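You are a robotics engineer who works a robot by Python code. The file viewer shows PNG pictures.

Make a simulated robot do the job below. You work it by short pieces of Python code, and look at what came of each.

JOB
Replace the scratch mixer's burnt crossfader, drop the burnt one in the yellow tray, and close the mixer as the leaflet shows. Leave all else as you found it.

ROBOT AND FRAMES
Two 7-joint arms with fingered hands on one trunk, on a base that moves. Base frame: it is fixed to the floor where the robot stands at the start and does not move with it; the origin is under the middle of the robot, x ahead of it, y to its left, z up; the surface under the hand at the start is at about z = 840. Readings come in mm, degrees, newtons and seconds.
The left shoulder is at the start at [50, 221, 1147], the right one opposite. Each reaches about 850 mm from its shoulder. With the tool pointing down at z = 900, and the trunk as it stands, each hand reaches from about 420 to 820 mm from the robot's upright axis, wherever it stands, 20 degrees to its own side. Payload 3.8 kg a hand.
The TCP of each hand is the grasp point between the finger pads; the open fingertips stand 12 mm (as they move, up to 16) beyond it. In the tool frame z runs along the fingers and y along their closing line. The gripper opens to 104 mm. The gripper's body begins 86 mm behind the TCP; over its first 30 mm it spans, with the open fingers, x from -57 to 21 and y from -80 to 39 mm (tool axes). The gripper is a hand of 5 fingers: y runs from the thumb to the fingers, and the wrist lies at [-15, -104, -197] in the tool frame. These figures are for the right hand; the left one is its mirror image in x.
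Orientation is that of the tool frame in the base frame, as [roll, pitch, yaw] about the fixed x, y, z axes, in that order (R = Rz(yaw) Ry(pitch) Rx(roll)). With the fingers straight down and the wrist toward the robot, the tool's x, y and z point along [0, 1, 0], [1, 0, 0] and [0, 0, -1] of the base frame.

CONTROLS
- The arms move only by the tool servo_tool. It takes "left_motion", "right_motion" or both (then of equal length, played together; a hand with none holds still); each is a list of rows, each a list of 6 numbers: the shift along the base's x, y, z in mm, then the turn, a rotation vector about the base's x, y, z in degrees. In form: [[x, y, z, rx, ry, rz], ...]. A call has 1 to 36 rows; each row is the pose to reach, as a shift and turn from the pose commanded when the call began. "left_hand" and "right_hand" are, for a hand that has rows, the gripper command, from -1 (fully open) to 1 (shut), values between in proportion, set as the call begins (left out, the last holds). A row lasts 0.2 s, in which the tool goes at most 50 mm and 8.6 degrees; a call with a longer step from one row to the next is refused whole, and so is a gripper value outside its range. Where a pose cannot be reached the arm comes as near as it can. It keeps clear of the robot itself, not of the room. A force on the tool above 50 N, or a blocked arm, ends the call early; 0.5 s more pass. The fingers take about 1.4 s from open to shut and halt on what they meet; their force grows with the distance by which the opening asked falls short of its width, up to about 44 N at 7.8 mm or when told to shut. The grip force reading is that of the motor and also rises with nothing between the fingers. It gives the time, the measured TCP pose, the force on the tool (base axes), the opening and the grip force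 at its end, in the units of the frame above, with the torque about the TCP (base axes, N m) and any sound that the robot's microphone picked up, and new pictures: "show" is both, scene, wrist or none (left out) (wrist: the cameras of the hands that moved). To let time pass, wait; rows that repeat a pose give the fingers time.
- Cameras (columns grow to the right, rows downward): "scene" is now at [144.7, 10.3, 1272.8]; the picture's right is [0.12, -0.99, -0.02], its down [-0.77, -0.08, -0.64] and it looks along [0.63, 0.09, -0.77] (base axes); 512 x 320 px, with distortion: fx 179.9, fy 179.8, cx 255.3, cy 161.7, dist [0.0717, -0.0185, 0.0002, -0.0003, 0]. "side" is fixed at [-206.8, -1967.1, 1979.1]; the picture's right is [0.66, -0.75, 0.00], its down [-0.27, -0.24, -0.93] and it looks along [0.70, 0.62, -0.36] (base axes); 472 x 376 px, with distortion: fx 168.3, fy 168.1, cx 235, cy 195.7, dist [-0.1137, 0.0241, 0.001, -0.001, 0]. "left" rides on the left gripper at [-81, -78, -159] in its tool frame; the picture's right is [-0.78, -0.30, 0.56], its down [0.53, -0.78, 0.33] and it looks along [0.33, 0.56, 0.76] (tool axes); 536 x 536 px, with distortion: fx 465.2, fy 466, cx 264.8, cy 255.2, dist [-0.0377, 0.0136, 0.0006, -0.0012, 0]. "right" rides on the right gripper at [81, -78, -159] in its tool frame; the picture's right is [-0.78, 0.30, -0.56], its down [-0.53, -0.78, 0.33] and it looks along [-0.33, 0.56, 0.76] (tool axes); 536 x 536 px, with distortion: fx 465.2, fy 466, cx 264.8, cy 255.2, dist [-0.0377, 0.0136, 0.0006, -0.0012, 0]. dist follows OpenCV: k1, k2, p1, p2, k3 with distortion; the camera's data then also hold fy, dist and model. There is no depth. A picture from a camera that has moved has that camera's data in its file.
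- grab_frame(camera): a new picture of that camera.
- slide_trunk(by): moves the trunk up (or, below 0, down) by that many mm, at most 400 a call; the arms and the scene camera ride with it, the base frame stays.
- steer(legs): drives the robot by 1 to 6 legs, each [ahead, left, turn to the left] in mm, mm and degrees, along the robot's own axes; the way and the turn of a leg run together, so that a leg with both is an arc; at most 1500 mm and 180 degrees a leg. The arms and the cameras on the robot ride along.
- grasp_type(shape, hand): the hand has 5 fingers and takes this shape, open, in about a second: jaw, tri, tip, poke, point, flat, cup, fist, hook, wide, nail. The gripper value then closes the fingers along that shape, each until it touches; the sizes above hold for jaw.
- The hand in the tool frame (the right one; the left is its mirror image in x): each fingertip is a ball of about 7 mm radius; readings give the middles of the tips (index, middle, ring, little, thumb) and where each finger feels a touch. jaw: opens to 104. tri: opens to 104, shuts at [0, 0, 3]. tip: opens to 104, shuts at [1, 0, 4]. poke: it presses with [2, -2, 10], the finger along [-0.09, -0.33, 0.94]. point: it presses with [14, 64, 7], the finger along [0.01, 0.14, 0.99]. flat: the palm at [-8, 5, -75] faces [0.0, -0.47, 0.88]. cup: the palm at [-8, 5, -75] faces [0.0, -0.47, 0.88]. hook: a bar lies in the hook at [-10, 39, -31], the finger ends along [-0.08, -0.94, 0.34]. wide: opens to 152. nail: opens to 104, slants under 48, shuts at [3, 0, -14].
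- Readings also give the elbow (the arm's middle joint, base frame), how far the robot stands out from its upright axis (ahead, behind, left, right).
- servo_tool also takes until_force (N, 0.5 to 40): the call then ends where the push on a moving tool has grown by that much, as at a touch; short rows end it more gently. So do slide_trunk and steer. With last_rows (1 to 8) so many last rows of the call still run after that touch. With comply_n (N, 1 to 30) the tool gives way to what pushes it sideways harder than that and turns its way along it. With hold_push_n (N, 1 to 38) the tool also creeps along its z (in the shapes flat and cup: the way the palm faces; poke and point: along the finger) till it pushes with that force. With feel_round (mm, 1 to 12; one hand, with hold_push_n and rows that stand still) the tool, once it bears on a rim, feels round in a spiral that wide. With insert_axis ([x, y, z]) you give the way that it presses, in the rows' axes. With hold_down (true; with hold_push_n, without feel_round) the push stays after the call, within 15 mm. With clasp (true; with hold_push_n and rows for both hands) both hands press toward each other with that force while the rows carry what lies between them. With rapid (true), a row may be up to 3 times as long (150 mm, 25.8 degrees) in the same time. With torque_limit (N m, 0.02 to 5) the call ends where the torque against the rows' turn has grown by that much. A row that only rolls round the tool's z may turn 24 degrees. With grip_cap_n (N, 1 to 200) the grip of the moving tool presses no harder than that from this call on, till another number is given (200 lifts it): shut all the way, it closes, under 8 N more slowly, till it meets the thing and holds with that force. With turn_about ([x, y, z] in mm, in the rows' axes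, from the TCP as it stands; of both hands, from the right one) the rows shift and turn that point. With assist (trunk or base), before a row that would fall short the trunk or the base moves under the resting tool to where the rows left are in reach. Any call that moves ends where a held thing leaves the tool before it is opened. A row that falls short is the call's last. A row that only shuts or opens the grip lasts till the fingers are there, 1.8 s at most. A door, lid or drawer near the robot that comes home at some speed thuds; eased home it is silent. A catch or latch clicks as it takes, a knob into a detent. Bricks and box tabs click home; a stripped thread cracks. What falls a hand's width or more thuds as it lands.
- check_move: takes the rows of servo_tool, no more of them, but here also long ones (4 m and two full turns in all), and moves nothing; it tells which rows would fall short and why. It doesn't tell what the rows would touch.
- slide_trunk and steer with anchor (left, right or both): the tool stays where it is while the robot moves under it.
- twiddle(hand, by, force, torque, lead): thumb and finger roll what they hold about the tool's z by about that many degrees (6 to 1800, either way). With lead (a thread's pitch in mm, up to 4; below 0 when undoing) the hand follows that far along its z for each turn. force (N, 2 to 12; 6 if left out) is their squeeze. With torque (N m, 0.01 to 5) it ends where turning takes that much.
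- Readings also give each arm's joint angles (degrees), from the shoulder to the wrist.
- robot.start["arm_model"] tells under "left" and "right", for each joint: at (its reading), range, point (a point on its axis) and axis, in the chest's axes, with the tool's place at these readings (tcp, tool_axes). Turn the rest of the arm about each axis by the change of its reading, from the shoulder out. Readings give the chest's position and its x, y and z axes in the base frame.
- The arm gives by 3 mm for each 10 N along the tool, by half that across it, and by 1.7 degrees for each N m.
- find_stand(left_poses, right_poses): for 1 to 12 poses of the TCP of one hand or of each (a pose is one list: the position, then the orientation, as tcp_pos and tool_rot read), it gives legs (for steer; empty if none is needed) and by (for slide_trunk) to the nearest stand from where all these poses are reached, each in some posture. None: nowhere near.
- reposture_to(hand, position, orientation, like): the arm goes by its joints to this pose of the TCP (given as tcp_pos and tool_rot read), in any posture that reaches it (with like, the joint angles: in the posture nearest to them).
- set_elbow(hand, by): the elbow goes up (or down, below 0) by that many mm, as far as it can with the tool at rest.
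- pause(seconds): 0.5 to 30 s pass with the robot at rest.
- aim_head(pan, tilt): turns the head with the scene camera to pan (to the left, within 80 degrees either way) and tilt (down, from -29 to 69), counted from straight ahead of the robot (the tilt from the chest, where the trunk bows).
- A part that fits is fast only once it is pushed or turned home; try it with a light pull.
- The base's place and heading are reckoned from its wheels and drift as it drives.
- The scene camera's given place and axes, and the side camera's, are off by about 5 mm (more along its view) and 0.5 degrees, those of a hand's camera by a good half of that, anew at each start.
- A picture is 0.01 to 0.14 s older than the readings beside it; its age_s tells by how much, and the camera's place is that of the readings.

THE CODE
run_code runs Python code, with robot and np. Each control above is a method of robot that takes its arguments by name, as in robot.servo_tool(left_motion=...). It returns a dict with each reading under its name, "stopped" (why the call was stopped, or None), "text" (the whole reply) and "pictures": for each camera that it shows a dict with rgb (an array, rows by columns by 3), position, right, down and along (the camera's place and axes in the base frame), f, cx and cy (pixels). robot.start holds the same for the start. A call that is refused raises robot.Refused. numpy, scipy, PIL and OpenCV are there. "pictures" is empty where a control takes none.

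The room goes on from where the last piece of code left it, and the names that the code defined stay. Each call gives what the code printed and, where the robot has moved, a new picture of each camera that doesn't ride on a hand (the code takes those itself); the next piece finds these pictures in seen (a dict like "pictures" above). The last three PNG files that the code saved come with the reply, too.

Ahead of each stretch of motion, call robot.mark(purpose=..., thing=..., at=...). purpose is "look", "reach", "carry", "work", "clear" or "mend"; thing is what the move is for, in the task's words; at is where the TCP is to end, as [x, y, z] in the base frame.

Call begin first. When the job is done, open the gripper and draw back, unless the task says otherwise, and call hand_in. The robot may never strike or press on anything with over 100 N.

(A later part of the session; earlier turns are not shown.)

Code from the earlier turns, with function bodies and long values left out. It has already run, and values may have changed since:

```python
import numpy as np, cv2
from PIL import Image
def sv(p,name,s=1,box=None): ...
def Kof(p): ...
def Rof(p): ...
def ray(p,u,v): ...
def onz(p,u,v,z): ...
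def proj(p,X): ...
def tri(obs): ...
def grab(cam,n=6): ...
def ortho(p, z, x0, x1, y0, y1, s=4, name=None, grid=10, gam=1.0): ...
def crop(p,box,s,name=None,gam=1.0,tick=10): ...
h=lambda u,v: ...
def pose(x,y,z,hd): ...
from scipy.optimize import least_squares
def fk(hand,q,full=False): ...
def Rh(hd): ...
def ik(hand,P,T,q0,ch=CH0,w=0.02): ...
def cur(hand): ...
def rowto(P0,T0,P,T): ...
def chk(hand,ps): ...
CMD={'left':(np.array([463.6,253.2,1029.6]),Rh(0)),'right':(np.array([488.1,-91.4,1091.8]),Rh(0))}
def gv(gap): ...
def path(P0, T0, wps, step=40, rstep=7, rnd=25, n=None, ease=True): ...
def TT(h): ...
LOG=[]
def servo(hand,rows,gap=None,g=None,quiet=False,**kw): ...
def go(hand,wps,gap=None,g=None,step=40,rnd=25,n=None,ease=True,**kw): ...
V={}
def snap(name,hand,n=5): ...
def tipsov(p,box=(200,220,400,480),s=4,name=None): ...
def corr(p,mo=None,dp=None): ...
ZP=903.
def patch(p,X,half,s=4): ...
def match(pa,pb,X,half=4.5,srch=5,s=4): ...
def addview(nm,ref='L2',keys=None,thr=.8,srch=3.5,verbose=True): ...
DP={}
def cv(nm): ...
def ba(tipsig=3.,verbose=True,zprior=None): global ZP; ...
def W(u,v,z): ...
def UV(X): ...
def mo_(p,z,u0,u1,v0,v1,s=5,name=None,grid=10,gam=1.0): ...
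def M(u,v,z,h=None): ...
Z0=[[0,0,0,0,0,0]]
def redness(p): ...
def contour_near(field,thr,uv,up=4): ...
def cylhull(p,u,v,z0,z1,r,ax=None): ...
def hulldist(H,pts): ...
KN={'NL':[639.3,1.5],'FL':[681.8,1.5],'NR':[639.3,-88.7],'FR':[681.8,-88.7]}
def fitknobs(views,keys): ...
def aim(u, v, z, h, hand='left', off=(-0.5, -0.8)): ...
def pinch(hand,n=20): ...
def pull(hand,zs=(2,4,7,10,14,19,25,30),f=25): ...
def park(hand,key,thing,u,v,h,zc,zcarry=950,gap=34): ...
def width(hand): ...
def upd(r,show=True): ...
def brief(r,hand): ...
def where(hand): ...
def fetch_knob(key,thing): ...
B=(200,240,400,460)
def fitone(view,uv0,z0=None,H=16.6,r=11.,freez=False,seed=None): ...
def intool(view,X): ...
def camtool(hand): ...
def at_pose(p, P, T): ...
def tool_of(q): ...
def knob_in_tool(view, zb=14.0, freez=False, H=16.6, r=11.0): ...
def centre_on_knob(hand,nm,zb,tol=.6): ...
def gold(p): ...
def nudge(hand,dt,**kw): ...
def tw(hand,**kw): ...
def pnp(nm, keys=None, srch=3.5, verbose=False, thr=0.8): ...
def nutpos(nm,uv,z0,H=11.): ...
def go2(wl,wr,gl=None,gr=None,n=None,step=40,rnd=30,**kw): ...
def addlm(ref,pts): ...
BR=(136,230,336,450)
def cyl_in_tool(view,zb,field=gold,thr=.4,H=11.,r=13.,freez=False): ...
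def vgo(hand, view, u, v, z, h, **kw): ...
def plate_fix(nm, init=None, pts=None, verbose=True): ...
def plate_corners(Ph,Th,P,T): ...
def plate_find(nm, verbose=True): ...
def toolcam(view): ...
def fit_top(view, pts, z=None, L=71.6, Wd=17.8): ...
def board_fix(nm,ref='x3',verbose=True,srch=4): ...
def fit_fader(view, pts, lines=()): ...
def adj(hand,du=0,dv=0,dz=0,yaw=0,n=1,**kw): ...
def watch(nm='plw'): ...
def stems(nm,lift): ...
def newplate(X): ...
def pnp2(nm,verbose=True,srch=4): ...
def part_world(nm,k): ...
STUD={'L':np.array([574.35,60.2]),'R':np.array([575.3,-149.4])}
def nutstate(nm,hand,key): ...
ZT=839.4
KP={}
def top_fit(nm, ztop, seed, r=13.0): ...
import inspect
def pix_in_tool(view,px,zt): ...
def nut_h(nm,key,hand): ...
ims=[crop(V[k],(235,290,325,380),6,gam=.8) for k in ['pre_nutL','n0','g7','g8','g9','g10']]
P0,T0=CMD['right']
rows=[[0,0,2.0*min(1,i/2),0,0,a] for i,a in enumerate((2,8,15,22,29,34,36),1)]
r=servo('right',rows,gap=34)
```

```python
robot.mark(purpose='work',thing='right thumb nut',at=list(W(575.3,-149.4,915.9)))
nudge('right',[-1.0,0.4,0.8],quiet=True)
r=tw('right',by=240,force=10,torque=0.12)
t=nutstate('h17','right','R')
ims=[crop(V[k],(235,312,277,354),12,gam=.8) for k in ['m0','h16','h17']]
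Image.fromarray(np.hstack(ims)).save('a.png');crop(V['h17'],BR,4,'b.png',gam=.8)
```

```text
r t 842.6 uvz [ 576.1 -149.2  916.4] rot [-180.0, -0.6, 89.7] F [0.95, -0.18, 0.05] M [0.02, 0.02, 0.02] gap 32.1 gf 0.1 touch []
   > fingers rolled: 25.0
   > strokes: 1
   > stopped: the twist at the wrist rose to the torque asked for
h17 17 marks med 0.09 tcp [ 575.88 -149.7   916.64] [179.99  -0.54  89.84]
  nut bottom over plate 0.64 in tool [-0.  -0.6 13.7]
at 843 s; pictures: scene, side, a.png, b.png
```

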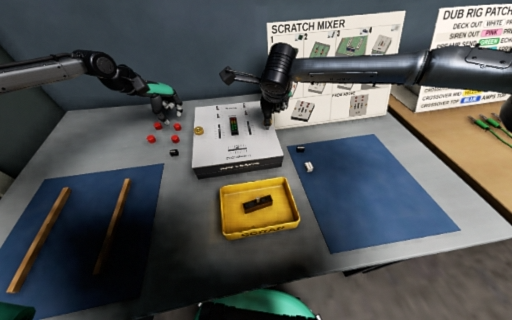

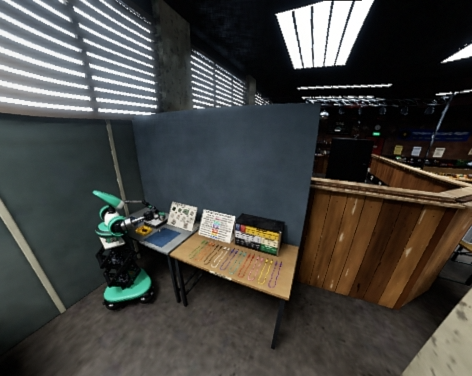

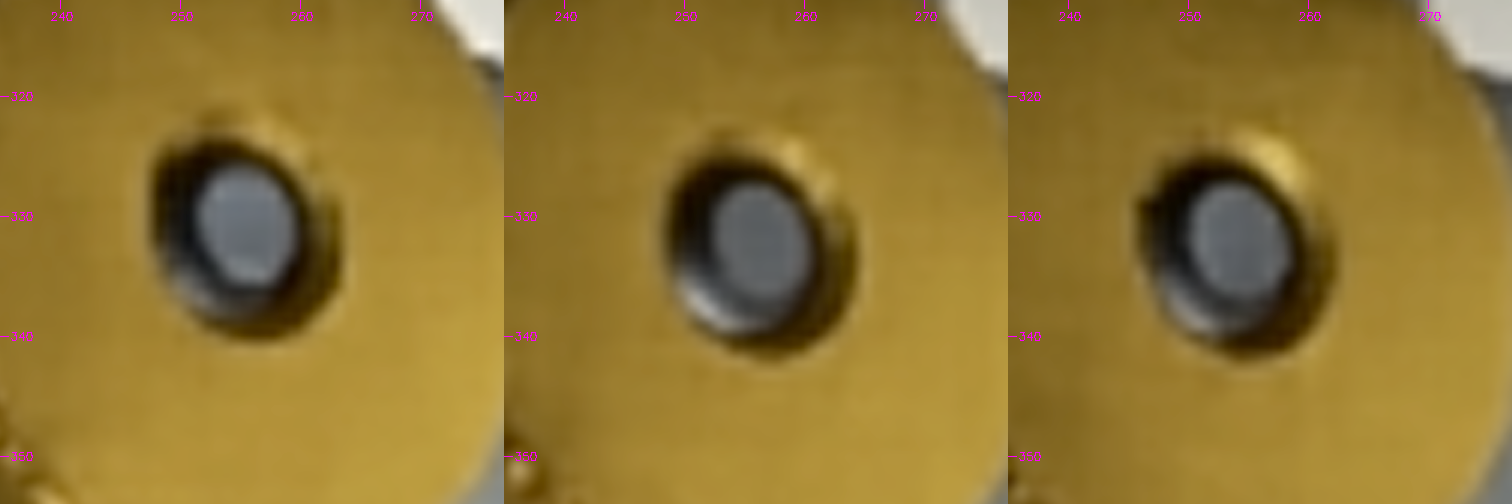

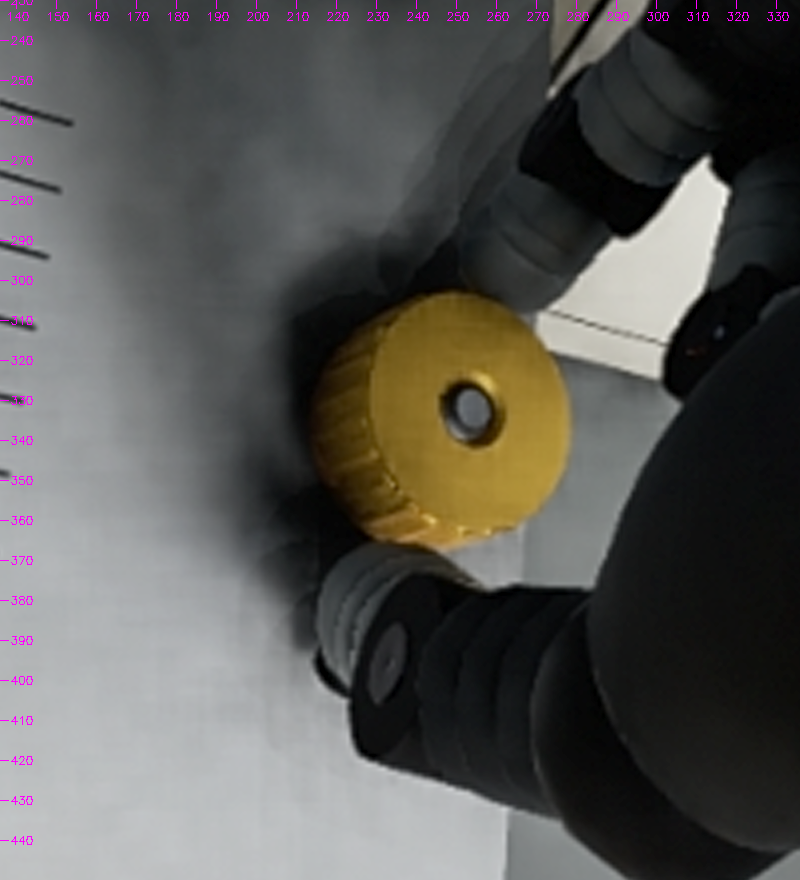

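```python
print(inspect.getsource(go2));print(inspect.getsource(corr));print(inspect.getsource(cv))
snap('k1','left',5)
for k in KP:
    print(k,KP[k].round(1),fitone('k1',KP[k],ZT))
print(knob_in_tool('k1',889.6-ZT).round(1),knob_in_tool('k1',889.6-ZT,freez=True).round(1))
Image.fromarray(V['k1']['rgb']).save('a.png')
fitknobs(['L0','L2','L3','L5','L9'],list(KN))
for k in KN:
    for pre in('pre_','on_'):
        nm=pre+k
        print(nm,nm in DP,UV(tool_of(cv(nm))[0]).round(1),fitone(nm,KN[k],ZP+.8))
```

```text
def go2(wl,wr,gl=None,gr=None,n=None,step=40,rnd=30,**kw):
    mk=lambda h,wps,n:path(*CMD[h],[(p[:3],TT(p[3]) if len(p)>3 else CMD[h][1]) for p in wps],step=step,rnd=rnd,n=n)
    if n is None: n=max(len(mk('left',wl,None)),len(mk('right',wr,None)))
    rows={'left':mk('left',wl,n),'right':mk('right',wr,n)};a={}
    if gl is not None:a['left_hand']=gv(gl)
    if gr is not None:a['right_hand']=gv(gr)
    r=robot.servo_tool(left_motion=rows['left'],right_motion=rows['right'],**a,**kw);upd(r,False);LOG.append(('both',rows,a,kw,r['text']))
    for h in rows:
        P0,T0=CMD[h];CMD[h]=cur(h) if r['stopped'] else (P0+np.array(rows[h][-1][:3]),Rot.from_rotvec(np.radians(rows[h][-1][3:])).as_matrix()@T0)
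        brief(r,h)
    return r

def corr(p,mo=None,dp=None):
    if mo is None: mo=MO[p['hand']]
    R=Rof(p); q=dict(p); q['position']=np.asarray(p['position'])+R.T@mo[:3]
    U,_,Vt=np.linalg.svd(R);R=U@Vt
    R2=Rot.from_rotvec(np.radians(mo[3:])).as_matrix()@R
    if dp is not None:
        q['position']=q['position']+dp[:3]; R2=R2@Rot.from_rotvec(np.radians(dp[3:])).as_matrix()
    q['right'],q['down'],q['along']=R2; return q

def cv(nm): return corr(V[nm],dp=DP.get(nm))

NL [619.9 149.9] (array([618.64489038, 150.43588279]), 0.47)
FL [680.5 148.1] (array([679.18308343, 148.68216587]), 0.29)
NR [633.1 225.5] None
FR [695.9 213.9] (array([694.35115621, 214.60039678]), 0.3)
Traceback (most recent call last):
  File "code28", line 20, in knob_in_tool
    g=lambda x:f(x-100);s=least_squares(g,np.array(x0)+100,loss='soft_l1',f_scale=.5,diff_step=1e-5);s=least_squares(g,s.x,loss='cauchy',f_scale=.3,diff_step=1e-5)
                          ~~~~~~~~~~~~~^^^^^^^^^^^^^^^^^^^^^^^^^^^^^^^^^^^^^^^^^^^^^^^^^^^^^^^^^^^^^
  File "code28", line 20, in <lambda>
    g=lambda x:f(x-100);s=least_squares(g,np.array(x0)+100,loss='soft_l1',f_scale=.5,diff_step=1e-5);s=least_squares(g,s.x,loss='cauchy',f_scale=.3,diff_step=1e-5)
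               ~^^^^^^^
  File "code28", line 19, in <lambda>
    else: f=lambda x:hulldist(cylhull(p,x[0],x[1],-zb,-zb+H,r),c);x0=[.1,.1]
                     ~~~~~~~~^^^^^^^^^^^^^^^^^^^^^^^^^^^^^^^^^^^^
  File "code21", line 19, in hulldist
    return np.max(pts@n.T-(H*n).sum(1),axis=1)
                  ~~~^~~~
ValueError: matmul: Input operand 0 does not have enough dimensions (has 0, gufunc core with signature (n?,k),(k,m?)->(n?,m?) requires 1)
at 843 s; pictures: none, as the robot has not moved
```

```python
Image.fromarray(V['k1']['rgb']).save('a.png')
fitknobs(['L0','L2','L3','L5','L9'],list(KN))
for k in KN:
    for pre in('pre_','on_'):
        nm=pre+k
        print(nm,nm in DP,UV(tool_of(cv(nm))[0]).round(1),fitone(nm,KN[k],ZP+.8))
for k in KN: print(k,UV(newplate(W(*KN[k],ZP))).round(2))
Image.fromarray(np.vstack([np.hstack([crop(V[pre+k],B,2) for k in KN]) for pre in ('on_','park_')])).save('b.png')
```

```text
z0,z1,r [903.19 919.73  10.97] ZP 902.31 med 0.29
NL [637.43   0.97]
FL [679.57   1.1 ]
NR [637.75 -89.32]
FR [680.01 -89.17]
pre_NL True [638.2   2.2 917.2] (array([637.54863237,   0.7856591 ]), 0.29)
on_NL True [638.5   2.  917.2] (array([637.46254159,   0.95964505]), 0.38)
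pre_FL True [679.5   0.8 917.3] (array([679.43603995,   0.97147768]), 0.27)
on_FL True [679.5   1.  916.8] (array([679.43441296,   1.03175389]), 0.31)
pre_NR True [637.1 -89.9 917.3] (array([637.88661957, -89.40698751]), 0.31)
on_NR True [637.8 -89.3 916.8] (array([637.91534251, -89.42785786]), 0.28)
pre_FR True [680.6 -89.8 919. ] (array([679.86079079, -89.12114978]), 0.29)
on_FR True [680.3 -89.5 918.1] (array([679.92340358, -89.20978639]), 0.38)
NL [637.86   0.88 902.31]
FL [680.     0.74 902.31]
NR [637.62 -89.42 902.31]
FR [679.88 -89.54 902.31]
at 843 s; pictures: a.png, b.png
```

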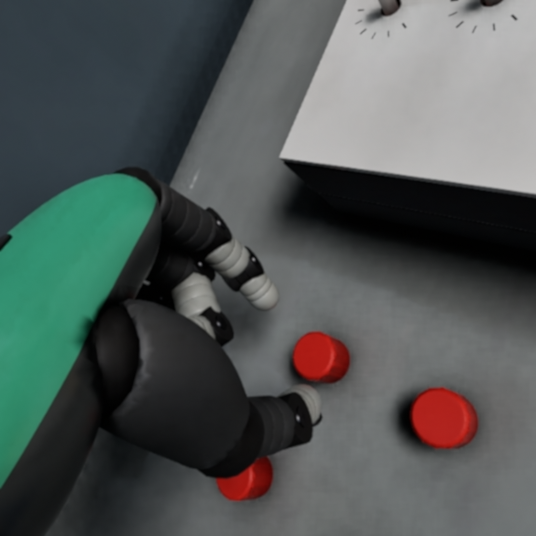

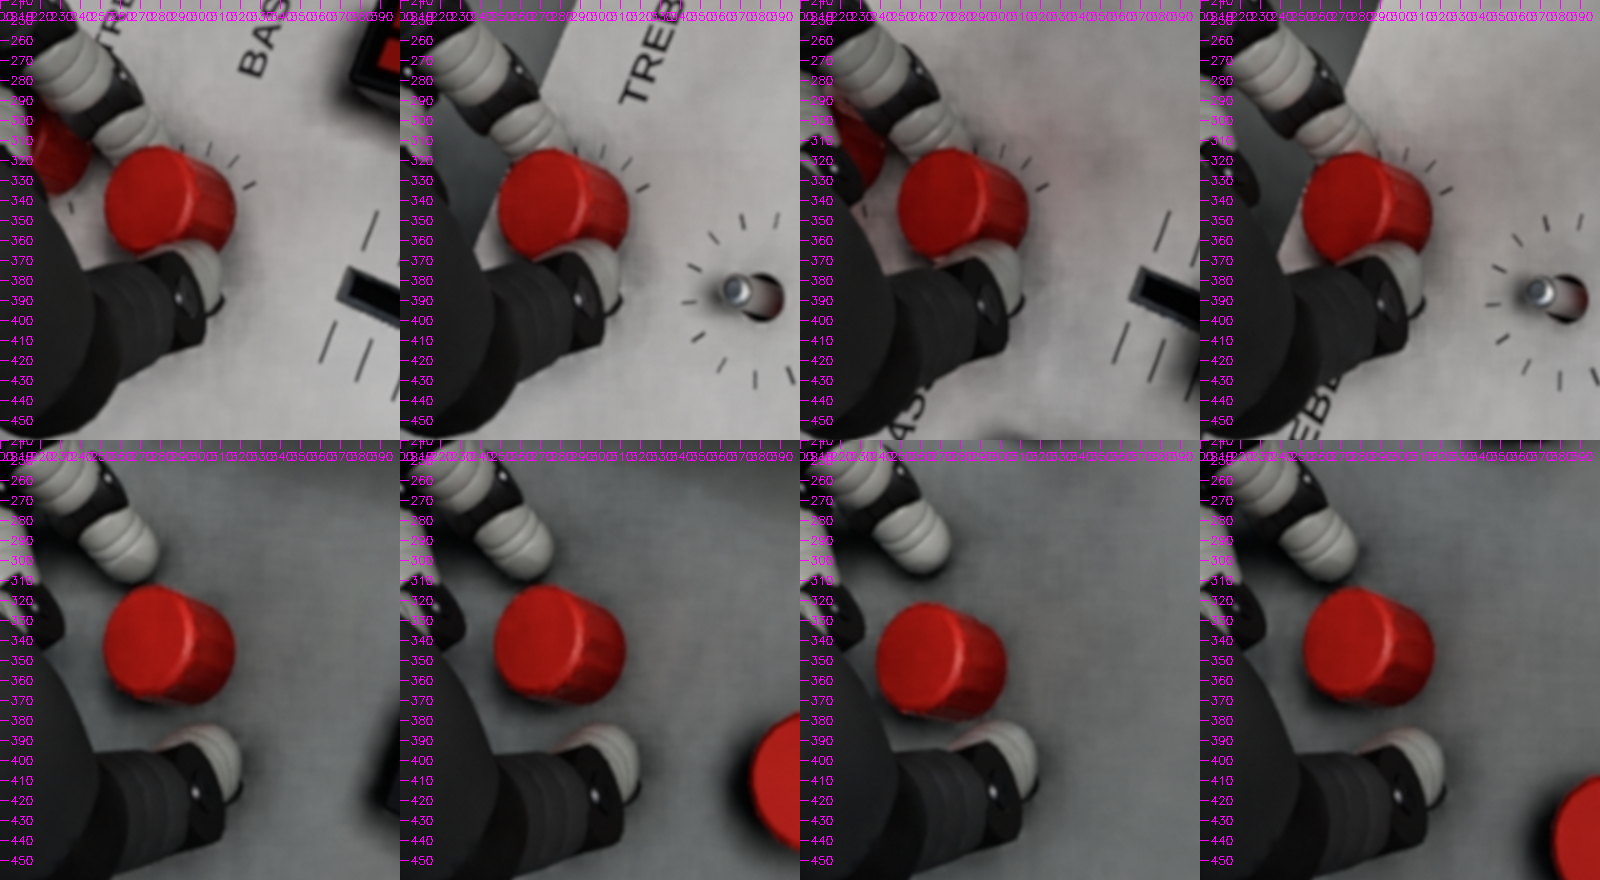

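```python
uvk=fitone('k1',KP['FL'],ZT)[0]
a=aim(*uvk,854,-25);Pv,Tv=tool_of(cv('k1'));tl=(*(CMD['left'][0]+np.array(a[:3])-Pv),-25)
robot.mark(purpose='reach',thing='red knob',at=list(tl[:3]))
r=go2([tl],[M(575.8,-149.4,945,0),M(500,-270,940,8),M(490,-290,915,10)],step=35,rnd=20)
k=centre_on_knob('left','k2',cur('left')[0][2]-ZT)
print(knob_in_tool('k2',14.6,freez=True).round(1))
crop(V['k2'],B,4,'a.png')
```

```text
l t 844.8 uvz [680.6 148.5 853.9] rot [-179.6, 0.3, 65.0] F [-0.8, 0.2, -0.3] M [-0.01, -0.01, -0.03] gap 36.1 gf 0.1 touch []
r t 844.8 uvz [ 487.7 -290.2  915.4] rot [179.9, -0.3, 99.8] F [0.7, 0.8, -0.3] M [0.03, 0.02, -0.01] gap 32.4 gf 0.0 touch []
knob in tool [ 0.  -1.1 14.5]
  now [-1.3  0.4 14.5]
[-1.7 -0.  13.7]
at 845 s; pictures: scene, side, a.png
```

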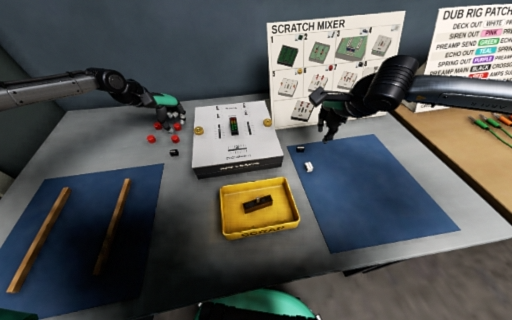

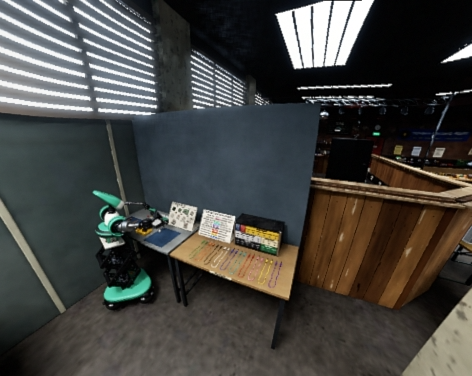

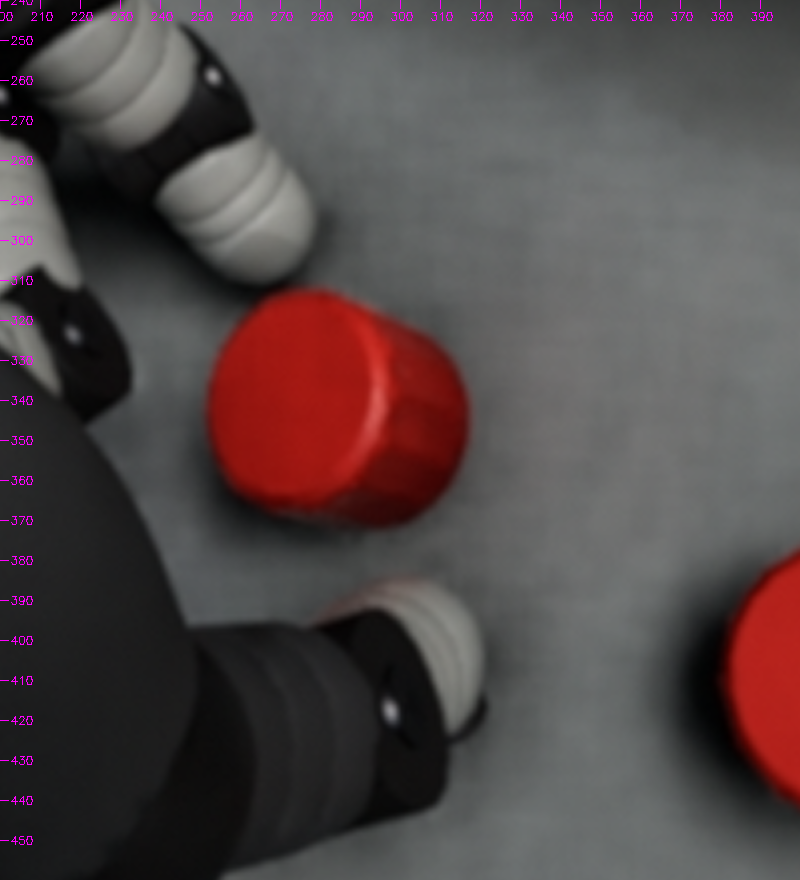

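```python
for k in KN:
    print(k,[ (pre,knob_in_tool(pre+k,14.,freez=True).round(1).tolist()) for pre in('pre_','on_','off_')])
print(knob_in_tool('k2',14.,freez=True).round(1))
Image.fromarray(np.hstack([crop(V['off_'+k],B,2) for k in KN])).save('b.png')
for i,L in enumerate(LOG):
    if 'pop' in L[-1] : print(i,L[0],L[1] if len(L[1])<10 else len(L[1]),L[2:4],[l for l in L[-1].split('\n') if 'pop' in l or 'stopped' in l or 'force' in l])
```

```text
NL [('pre_', [-1.2, 0.8, 14.8]), ('on_', [-1.5, -0.2, 14.1]), ('off_', [-2.0, -0.6, 13.2])]
FL [('pre_', [0.3, 0.0, 14.6]), ('on_', [-0.1, -0.2, 13.5]), ('off_', [-0.1, -0.4, 13.0])]
NR [('pre_', [0.6, -0.0, 13.6]), ('on_', [-0.3, -0.1, 13.2]), ('off_', [4.1, 0.3, 1.3])]
FR [('pre_', [0.4, -0.6, 16.8]), ('on_', [0.1, -0.2, 15.4]), ('off_', [-1.3, -1.1, 13.3])]
[-1.7 -0.  13.7]
10 left [[0, 0, 2, 0, 0, 0], [0, 0, 4, 0, 0, 0], [0, 0, 7, 0, 0, 0], [0, 0, 10, 0, 0, 0], [0, 0, 14, 0, 0, 0], [0, 0, 19, 0, 0, 0], [0, 0, 25, 0, 0, 0], [0, 0, 30, 0, 0, 0]] (None, {'until_force': 25}) ['left_wrist_force: [0.4, 0.1, 0.3]', 'left_finger_force: 20.0', 'right_wrist_force: [-0.2, 1.1, 0.2]', 'right_finger_force: 0.1', 'heard: pop']
17 left [[0, 0, 2, 0, 0, 0], [0, 0, 4, 0, 0, 0], [0, 0, 7, 0, 0, 0], [0, 0, 10, 0, 0, 0], [0, 0, 14, 0, 0, 0], [0, 0, 19, 0, 0, 0], [0, 0, 25, 0, 0, 0], [0, 0, 30, 0, 0, 0]] (None, {'until_force': 25}) ['left_wrist_force: [-0.5, -0.6, -0.9]', 'left_finger_force: 19.9', 'right_wrist_force: [-0.6, -0.3, 0.3]', 'right_finger_force: 0.1', 'heard: pop']
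23 left [[0, 0, 2, 0, 0, 0], [0, 0, 4, 0, 0, 0], [0, 0, 7, 0, 0, 0], [0, 0, 10, 0, 0, 0], [0, 0, 14, 0, 0, 0], [0, 0, 19, 0, 0, 0], [0, 0, 25, 0, 0, 0], [0, 0, 30, 0, 0, 0]] (None, {'until_force': 25}) ['left_wrist_force: [0.4, 0.8, -0.3]', 'left_finger_force: 8.6', 'right_wrist_force: [-0.2, -0.4, 0.1]', 'right_finger_force: 0.1', 'heard: pop']
30 left [[0, 0, 2, 0, 0, 0], [0, 0, 4, 0, 0, 0], [0, 0, 7, 0, 0, 0], [0, 0, 10, 0, 0, 0], [0, 0, 14, 0, 0, 0], [0, 0, 19, 0, 0, 0], [0, 0, 25, 0, 0, 0], [0, 0, 30, 0, 0, 0]] (None, {'until_force': 25}) ['left_wrist_force: [0.5, 0.6, 0.2]', 'left_finger_force: 16.2', 'right_wrist_force: [0.0, 0.2, -0.8]', 'right_finger_force: 0.2', 'heard: pop']
at 845 s; pictures: b.png
```

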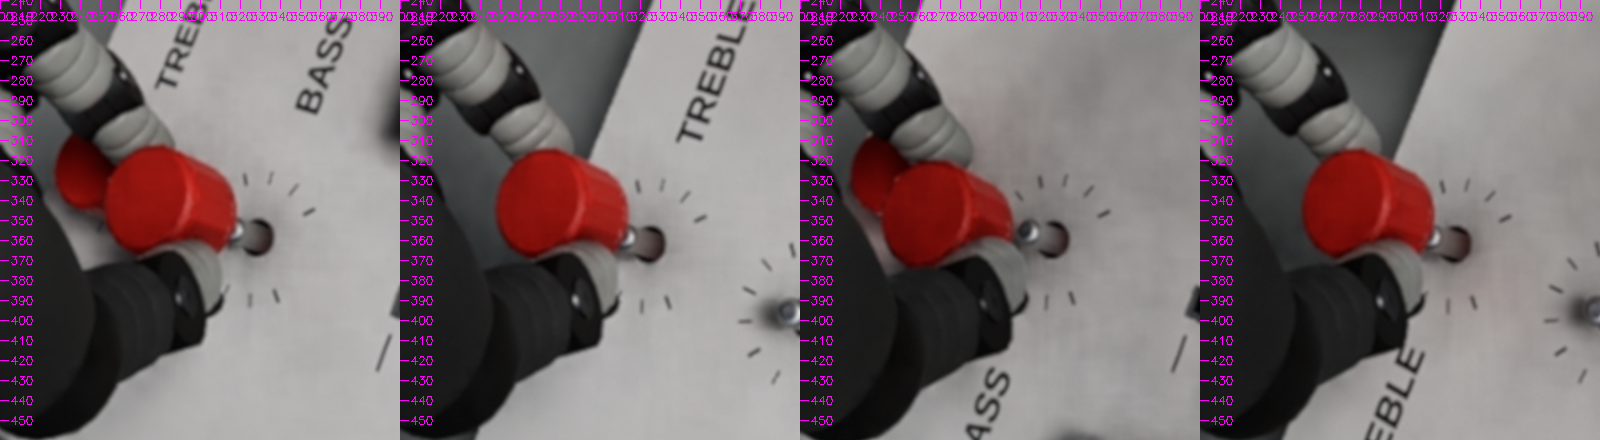

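```python
robot.mark(purpose='reach',thing='red knob',at=list(cur('left')[0]))
pinch('left',16)
snap('k3','left',3);print(knob_in_tool('k3',14.,freez=True).round(1),knob_in_tool('k3',14.3).round(1))
crop(V['k3'],B,4,'a.png')
```

```text
l t 847.0 uvz [680.2 148.9 853.7] rot [-179.7, 0.4, 65.1] F [0.3, 0.21, 0.18] M [0.01, -0.03, 0.01] gap 19.6 gf 16.0 touch [[0.4, 13.1, 2.7], [0.0, -9.3, 1.9]]
[-1.8  0.5 12.1] [-0.7  1.7 14.3]
at 847 s; pictures: scene, side, a.png
```

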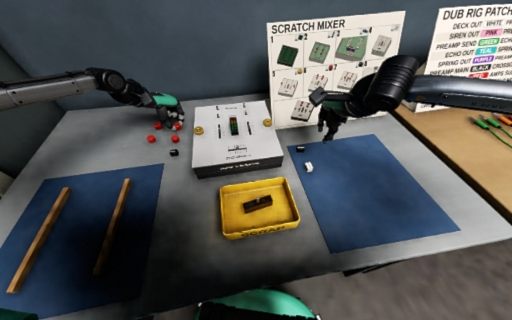

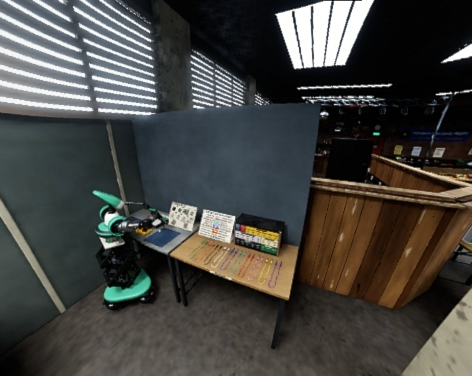

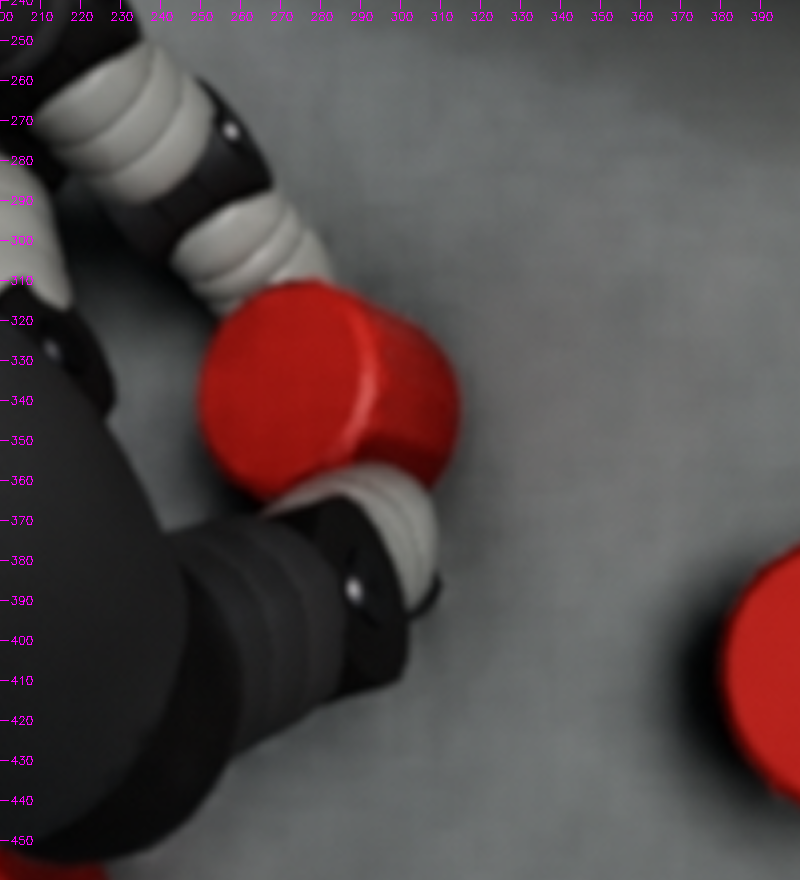

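```python
def knob_fix(nm,key,zb=14.,show=True):
    snap(nm,'left',4);P,T=pnp2(nm)
    kf=knob_in_tool(nm,zb,freez=True);k=knob_in_tool(nm,zb)
    w=part_world(nm,k);print('  in tool',k.round(1),kf.round(1),'knob',w.round(2),part_world(nm,kf).round(2),'off',(KN[key]-w[:2]).round(2))
    if show: crop(V[nm],B,4,'a.png')
    return w
def carry_knob(key,via=()):
    u0,v0,_=UV(CMD['left'][0])
    a=aim(*KN[key],934,-25,off=(-0.8,1.0))
    robot.mark(purpose='carry',thing='red knob',at=list(a[:3]))
    return go('left',[M(u0,v0,935,-25),*via,(a[0],a[1],948,-25),a],step=26,rnd=22)
r=carry_knob('FL',[M(680,110,948,-25)])
w=knob_fix('k4','FL')
```

```text
l t 849.9 uvz [677.9   4.2 933. ] rot [-179.6, 0.5, 65.2] F [-1.3, 0.2, -1.0] M [0.01, 0.01, 0.02] gap 19.6 gf 16.2 touch [[-0.6, 12.5, 2.8], [0.6, -9.0, 1.4]]
k4 21 marks med 0.07 tcp [678.67   4.27 932.64] [-179.59    0.38   65.22]
  in tool [-0.8  1.5 14. ] [-0.9  1.4 13.8] knob [679.14   2.72 918.64] [679.01   2.7  918.81] off [ 0.43 -1.61]
at 850 s; pictures: scene, side, a.png
```

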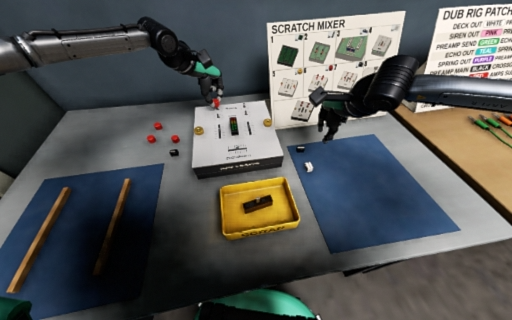

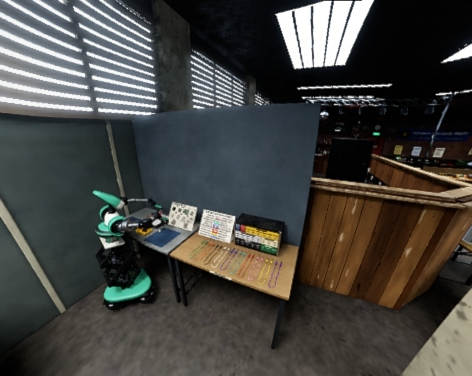

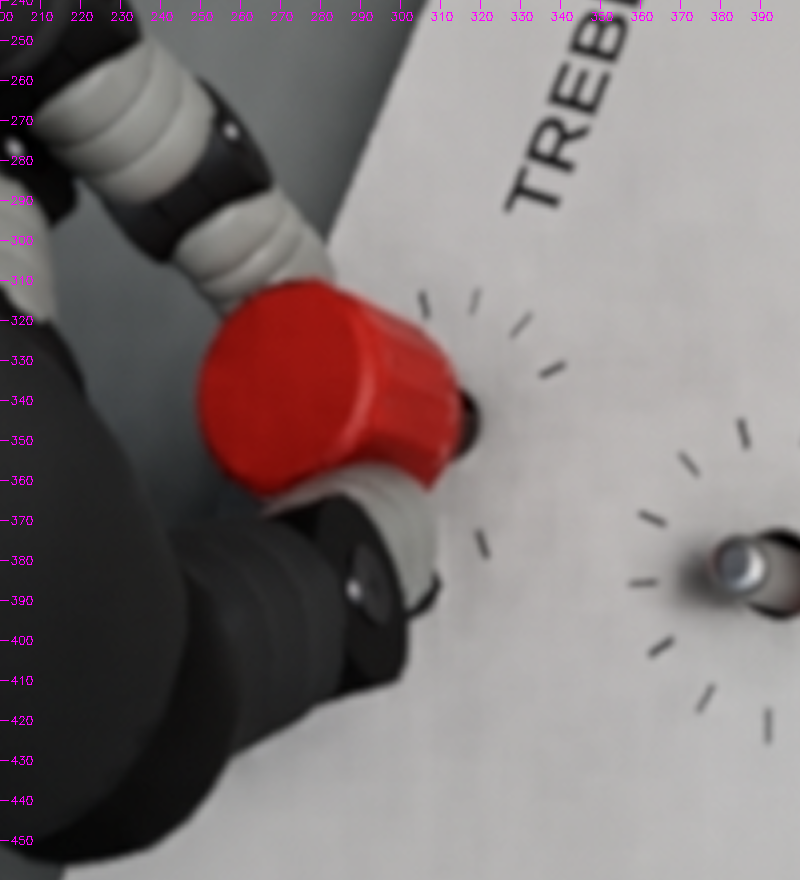

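```python
print('NL top px',proj(cv('k4'),W(*KN['NL'],915.5)).round(1),'seen (385,381.5)',UV(onz(cv('k4'),385,381.5,915.5)).round(2))
def lower_on(hand,off,zs,f=3):
    d=W(off[0],off[1],0)
    return servo(hand,[[d[0],d[1],-z,0,0,0] for z in zs],until_force=f)
robot.mark(purpose='carry',thing='red knob',at=list(W(679,2.7,917)))
r=lower_on('left',KN['FL']-w[:2],(0.5,1.5,2.5,3.5,4.5,5.5,7,8.5,10,11.5,13,14.5,16,17),3)
w=knob_fix('k5','FL')
```

```text
NL top px [[383.1 380.1]] seen (385,381.5) [636.55   1.18 915.5 ]
l t 853.5 uvz [678.9   1.6 918.1] rot [-179.7, 0.3, 65.2] F [0.0, 1.5, 1.2] M [0.04, -0.02, 0.05] gap 20.3 gf 16.1 touch [[-1.2, 12.1, 3.7], [-0.1, -9.2, 3.0]]
   > stopped in row 14 (left hand): the force on the tool changed by as much as was asked; the commanded pose now lies on the row's line, as far along as the tool got
k5 18 marks med 0.09 tcp [679.17   2.43 917.75] [-179.66    0.29   65.22]
  in tool [-0.7  1.3 14. ] [-1.   1.  13.3] knob [679.6    1.06 903.74] [679.15   1.01 904.49] off [-0.04  0.04]
at 854 s; pictures: scene, side, a.png
```

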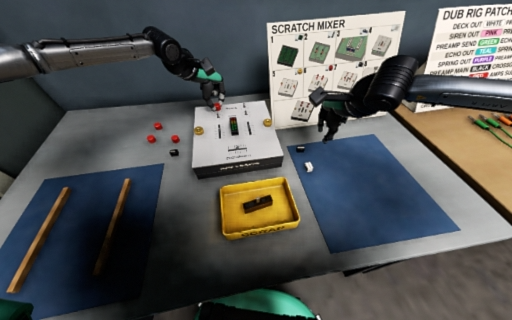

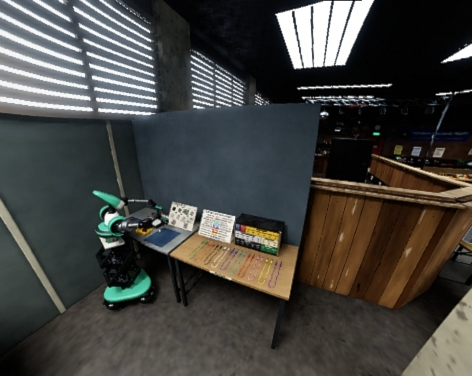

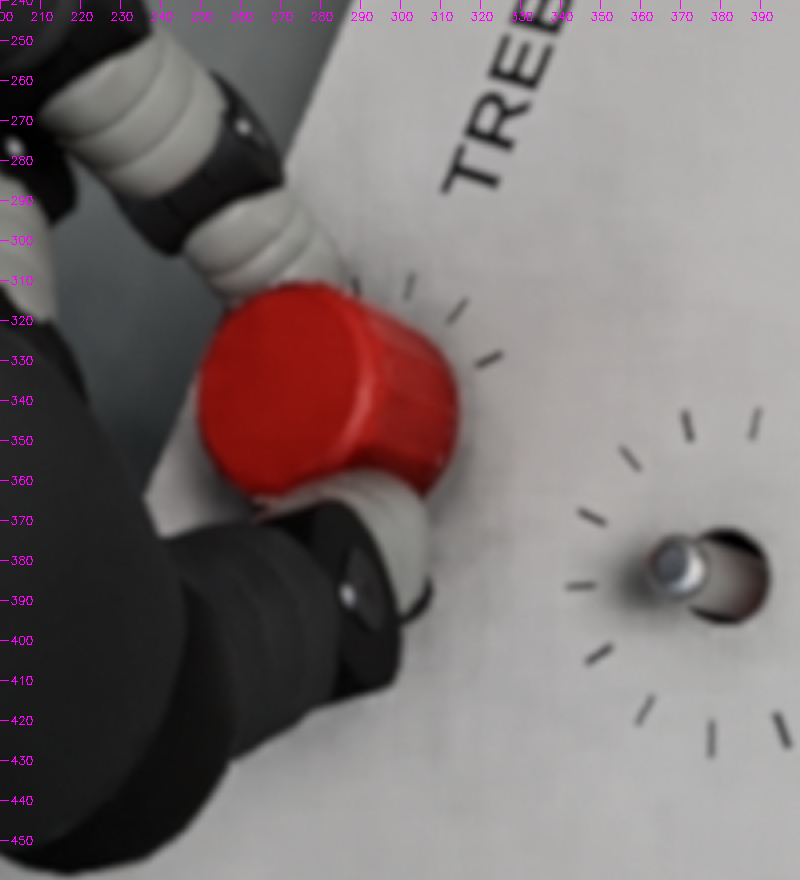

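```python
robot.mark(purpose='work',thing='red knob',at=list(cur('left')[0]+[0,0,-1]))
r=servo('left',[[0,0,-z,0,0,0] for z in (1,2,3,4,5,6,7)],until_force=12)
print([l for l in r['text'].split('\n') if 'heard' in l])
w=knob_fix('k6','FL')
def knob_h(nm,key):
    p=cv(nm);c=contour_near(redness(p),.35,proj(p,W(*KN[key],ZP+14))[0])
    g=lambda x:hulldist(cylhull(p,*KN[key],x[0],x[0]+16.6,11.),c)
    s=least_squares(g,[ZP+1.],loss='soft_l1',f_scale=.5,diff_step=1e-5);s=least_squares(g,s.x,loss='cauchy',f_scale=.3,diff_step=1e-5);return round(s.x[0]-ZP,2)
for nm in('pre_FL','on_FL','k5','k6'): print(nm,knob_h(nm,'FL'))
```

```text
l t 855.1 uvz [679.6   2.7 915.6] rot [180.0, 0.4, 65.1] F [-0.7, 3.3, 8.9] M [-0.03, -0.06, 0.0] gap 18.8 gf 15.8 touch [[0.3, 11.6, 3.0], [0.1, -9.9, 3.0]]
   > heard: snap
['heard: snap']
k6 19 marks med 0.07 tcp [679.22   2.46 916.17] [179.99   0.31  65.26]
  in tool [-0.1  1.4 14. ] [-0.4  1.  13.2] knob [680.15   1.45 902.17] [679.6    1.45 902.98] off [-0.58 -0.35]
pre_FL 0.52
on_FL 0.59
k5 1.56
k6 0.79
at 855 s; pictures: scene, side, a.png
```

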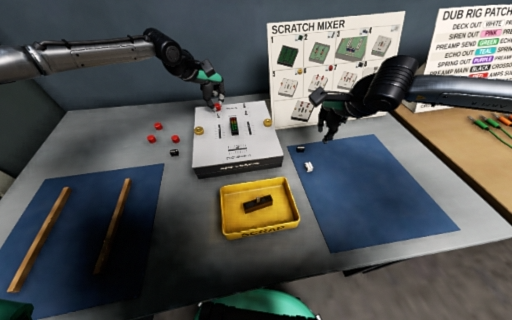

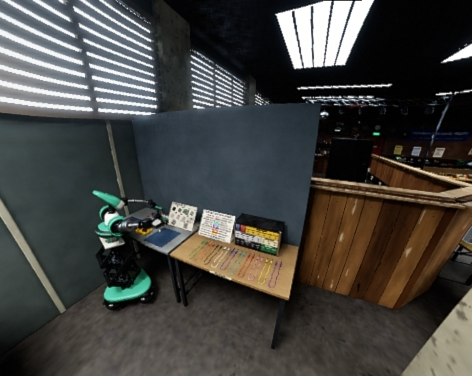

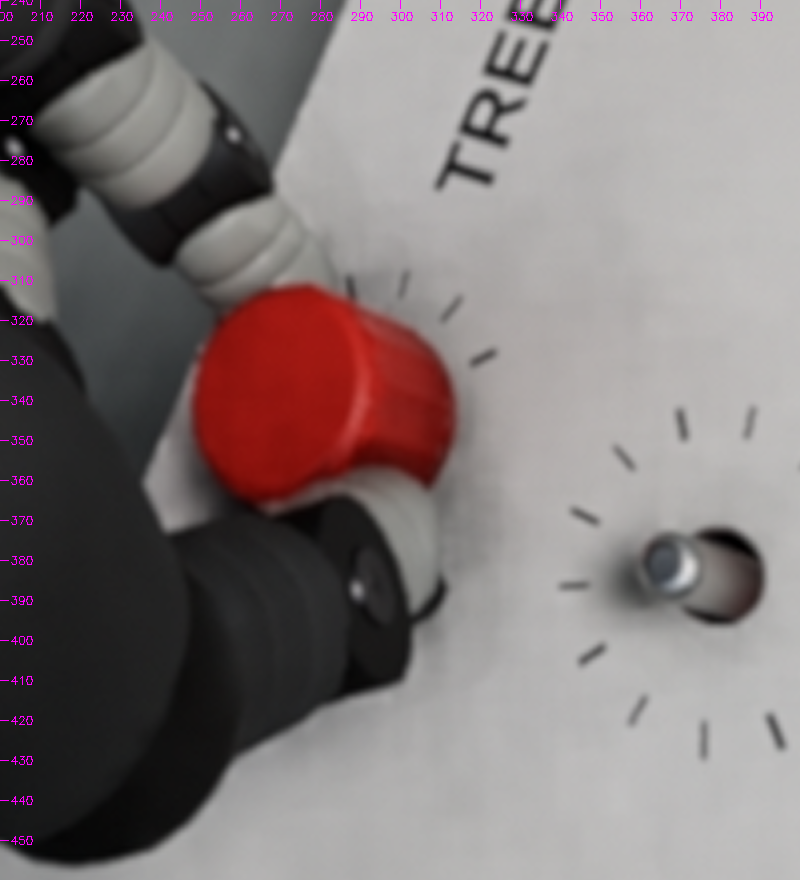

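```python
robot.mark(purpose='work',thing='red knob',at=list(cur('left')[0]+[0,0,2]))
r=servo('left',[[0,0,z,0,0,0] for z in (1.5,3,4,4,4)])
print([l for l in r['text'].split('\n') if 'heard' in l or 'mean' in l])
```

```text
l t 856.2 uvz [679.6   2.7 916. ] rot [-179.9, 0.4, 65.1] F [0.6, 3.79, 4.02] M [0.04, -0.02, 0.01] gap 18.6 gf 15.9 touch [[0.6, 12.7, 2.7], [0.6, -10.6, 1.7]]
['left_mean force: [0.6, 3.79, 4.02]', 'right_mean force: [0.01, -0.17, 0.01]']
at 856 s; pictures: scene, side
```

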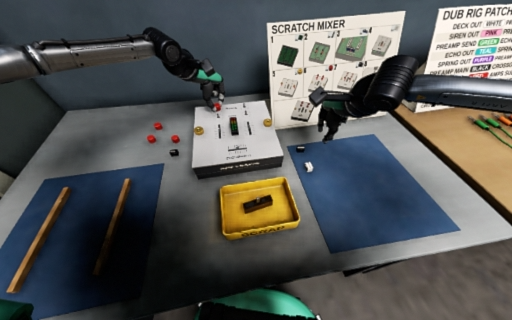

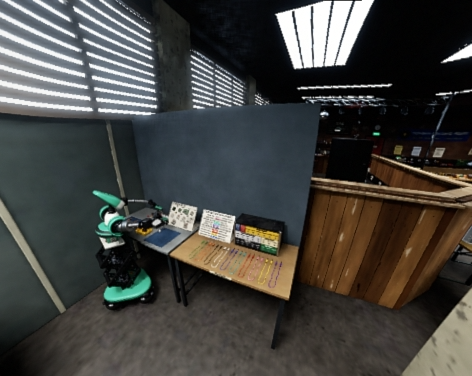

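```python
r=servo('left',[[0,0.7,z,0,0,0] for z in (1,2,3,3,3)])
print([l for l in r['text'].split('\n') if 'heard' in l or 'mean' in l])
w=knob_fix('k7','FL');print(knob_h('k7','FL'))
```

```text
l t 857.3 uvz [678.7   2.3 917.7] rot [-179.7, 0.2, 65.0] F [2.12, 2.16, -0.56] M [0.01, -0.06, -0.02] gap 18.2 gf 15.9 touch [[0.3, 12.1, 3.7], [-0.6, -9.1, 2.5]]
['left_mean force: [2.12, 2.16, -0.56]', 'right_mean force: [-0.23, 0.13, -0.16]']
k7 18 marks med 0.05 tcp [679.04   2.77 917.11] [-179.66    0.36   65.18]
  in tool [-0.6  1.3 14. ] [-0.5  1.5 14.4] knob [679.47   1.44 903.1 ] [679.7    1.44 902.75] off [ 0.1  -0.33]
0.81
at 857 s; pictures: scene, side, a.png
```

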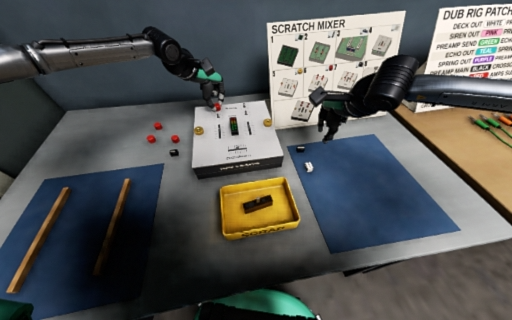

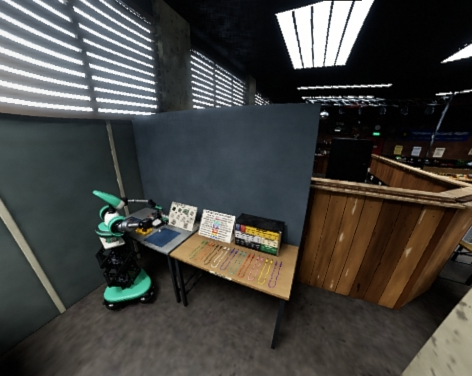

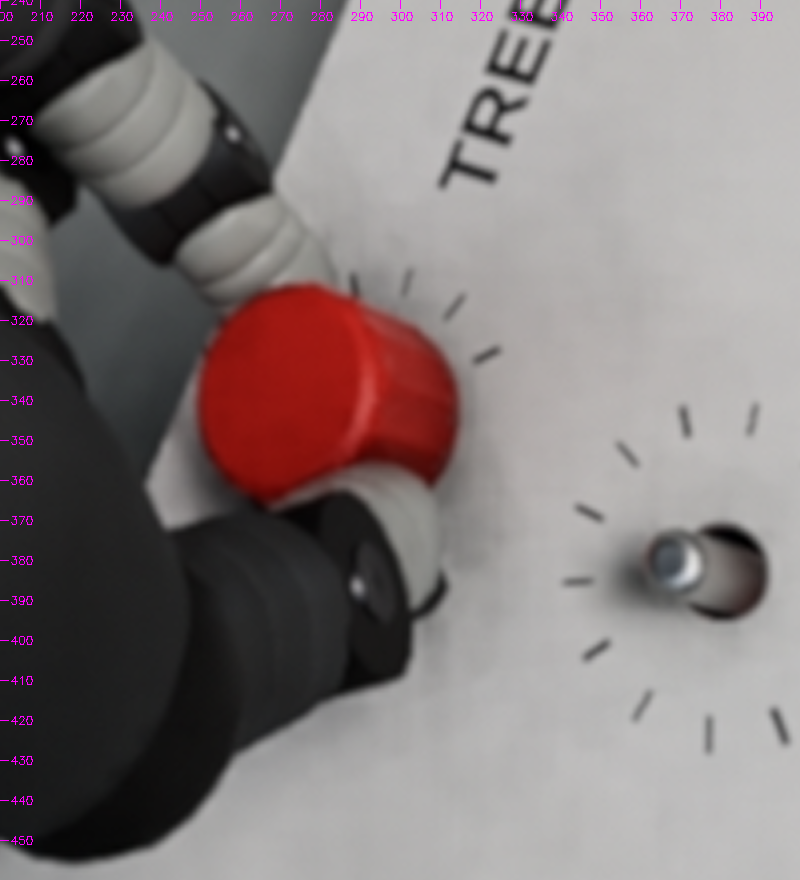

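```python
r=servo('left',[[0.3,0.3,z,0,0,0] for z in (1.2,1.2,1.2)])
print([l for l in r['text'].split('\n') if 'heard' in l or 'mean' in l])
w=knob_fix('k8','FL');print(knob_h('k8','FL'))
```

```text
l t 858.0 uvz [679.1   2.4 917.9] rot [-179.5, 0.4, 64.9] F [-0.05, 1.07, -2.04] M [-0.04, -0.03, 0.02] gap 18.2 gf 15.7 touch [[0.4, 11.2, 3.0], [-0.9, -8.7, 2.2]]
['left_mean force: [-0.05, 1.07, -2.04]', 'right_mean force: [0.13, -0.17, 0.0]']
k8 18 marks med 0.06 tcp [679.35   2.89 917.31] [-179.62    0.39   65.15]
  in tool [-1.  1. 14.] [-0.7  1.4 14.8] knob [679.3    1.48 903.31] [679.82   1.47 902.54] off [ 0.27 -0.37]
0.84
at 858 s; pictures: scene, side, a.png
```

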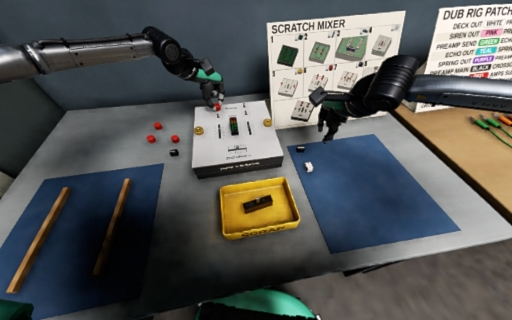

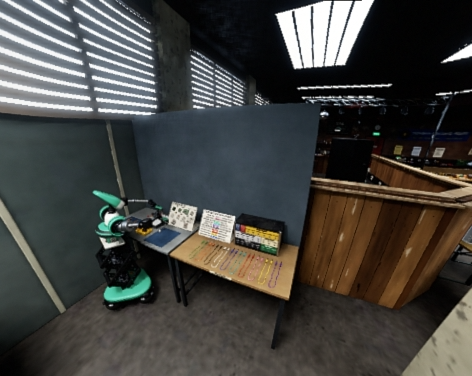

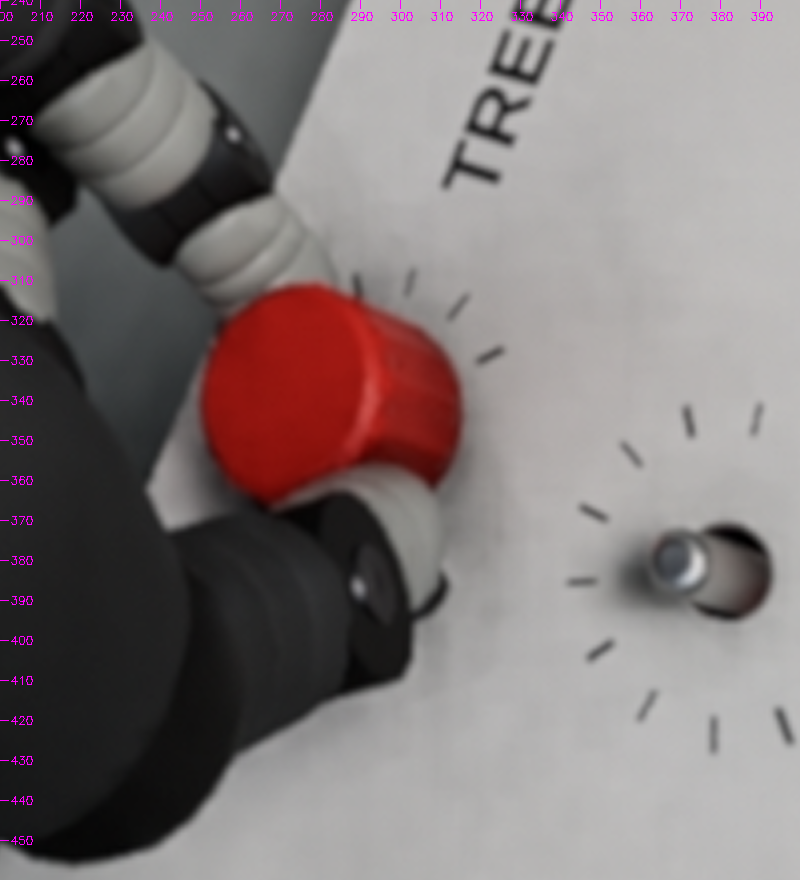

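```python
def next_knob(key,nm,uvk=None):
    u0,v0,z0=UV(CMD['left'][0])
    robot.mark(purpose='clear',thing='red knob',at=list(W(u0,v0,940)))
    servo('left',Z0,gap=35,quiet=True)
    uvk=KP[key]+[-.6,0] if uvk is None else uvk
    a=aim(*uvk,854,-25,off=(-0.9,0))
    robot.mark(purpose='reach',thing='red knob',at=list(a[:3]))
    ua,va,_=UV(np.array(a[:3]))
    r=go('left',[M(u0,v0,944,-25),M(ua,min(va,120),944,-25),(a[0],a[1],900,-25),(a[0],a[1],862,-25)],step=32,rnd=22)
    snap(nm,'left',3);zb=cur('left')[0][2]-ZT;k=knob_in_tool(nm,zb);print('knob in tool',k.round(1),knob_in_tool(nm,zb,freez=True).round(1))
    s=CMD['left'][1]@np.array([k[0]+.9,k[1]+.3,0]);dz=zb-14.3
    r=servo('left',[[s[0],s[1],-dz*.55,0,0,0],[s[0],s[1],-dz,0,0,0]])
    snap(nm+'b','left',3);print('  now',knob_in_tool(nm+'b',14.3).round(1),knob_in_tool(nm+'b',14.3,freez=True).round(1));crop(V[nm+'b'],B,4,'a.png')
next_knob('FR','k9')
```

```text
l t 862.3 uvz [695.7 215.  862. ] rot [179.9, 0.1, 65.0] F [-0.7, 0.4, 0.2] M [0.02, 0.02, -0.01] gap 35.9 gf 0.0 touch []
knob in tool [-0.4  0.4 22.6] [-1.3 -0.7 20.2]
l t 863.0 uvz [696.  214.7 853.4] rot [179.9, 0.1, 65.0] F [-0.2, 0.8, 0.2] M [0.0, 0.04, 0.0] gap 35.9 gf 0.0 touch []
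  now [-0.4 -0.2 14.3] [-1.5 -1.4 11.9]
at 863 s; pictures: scene, side, a.png
```

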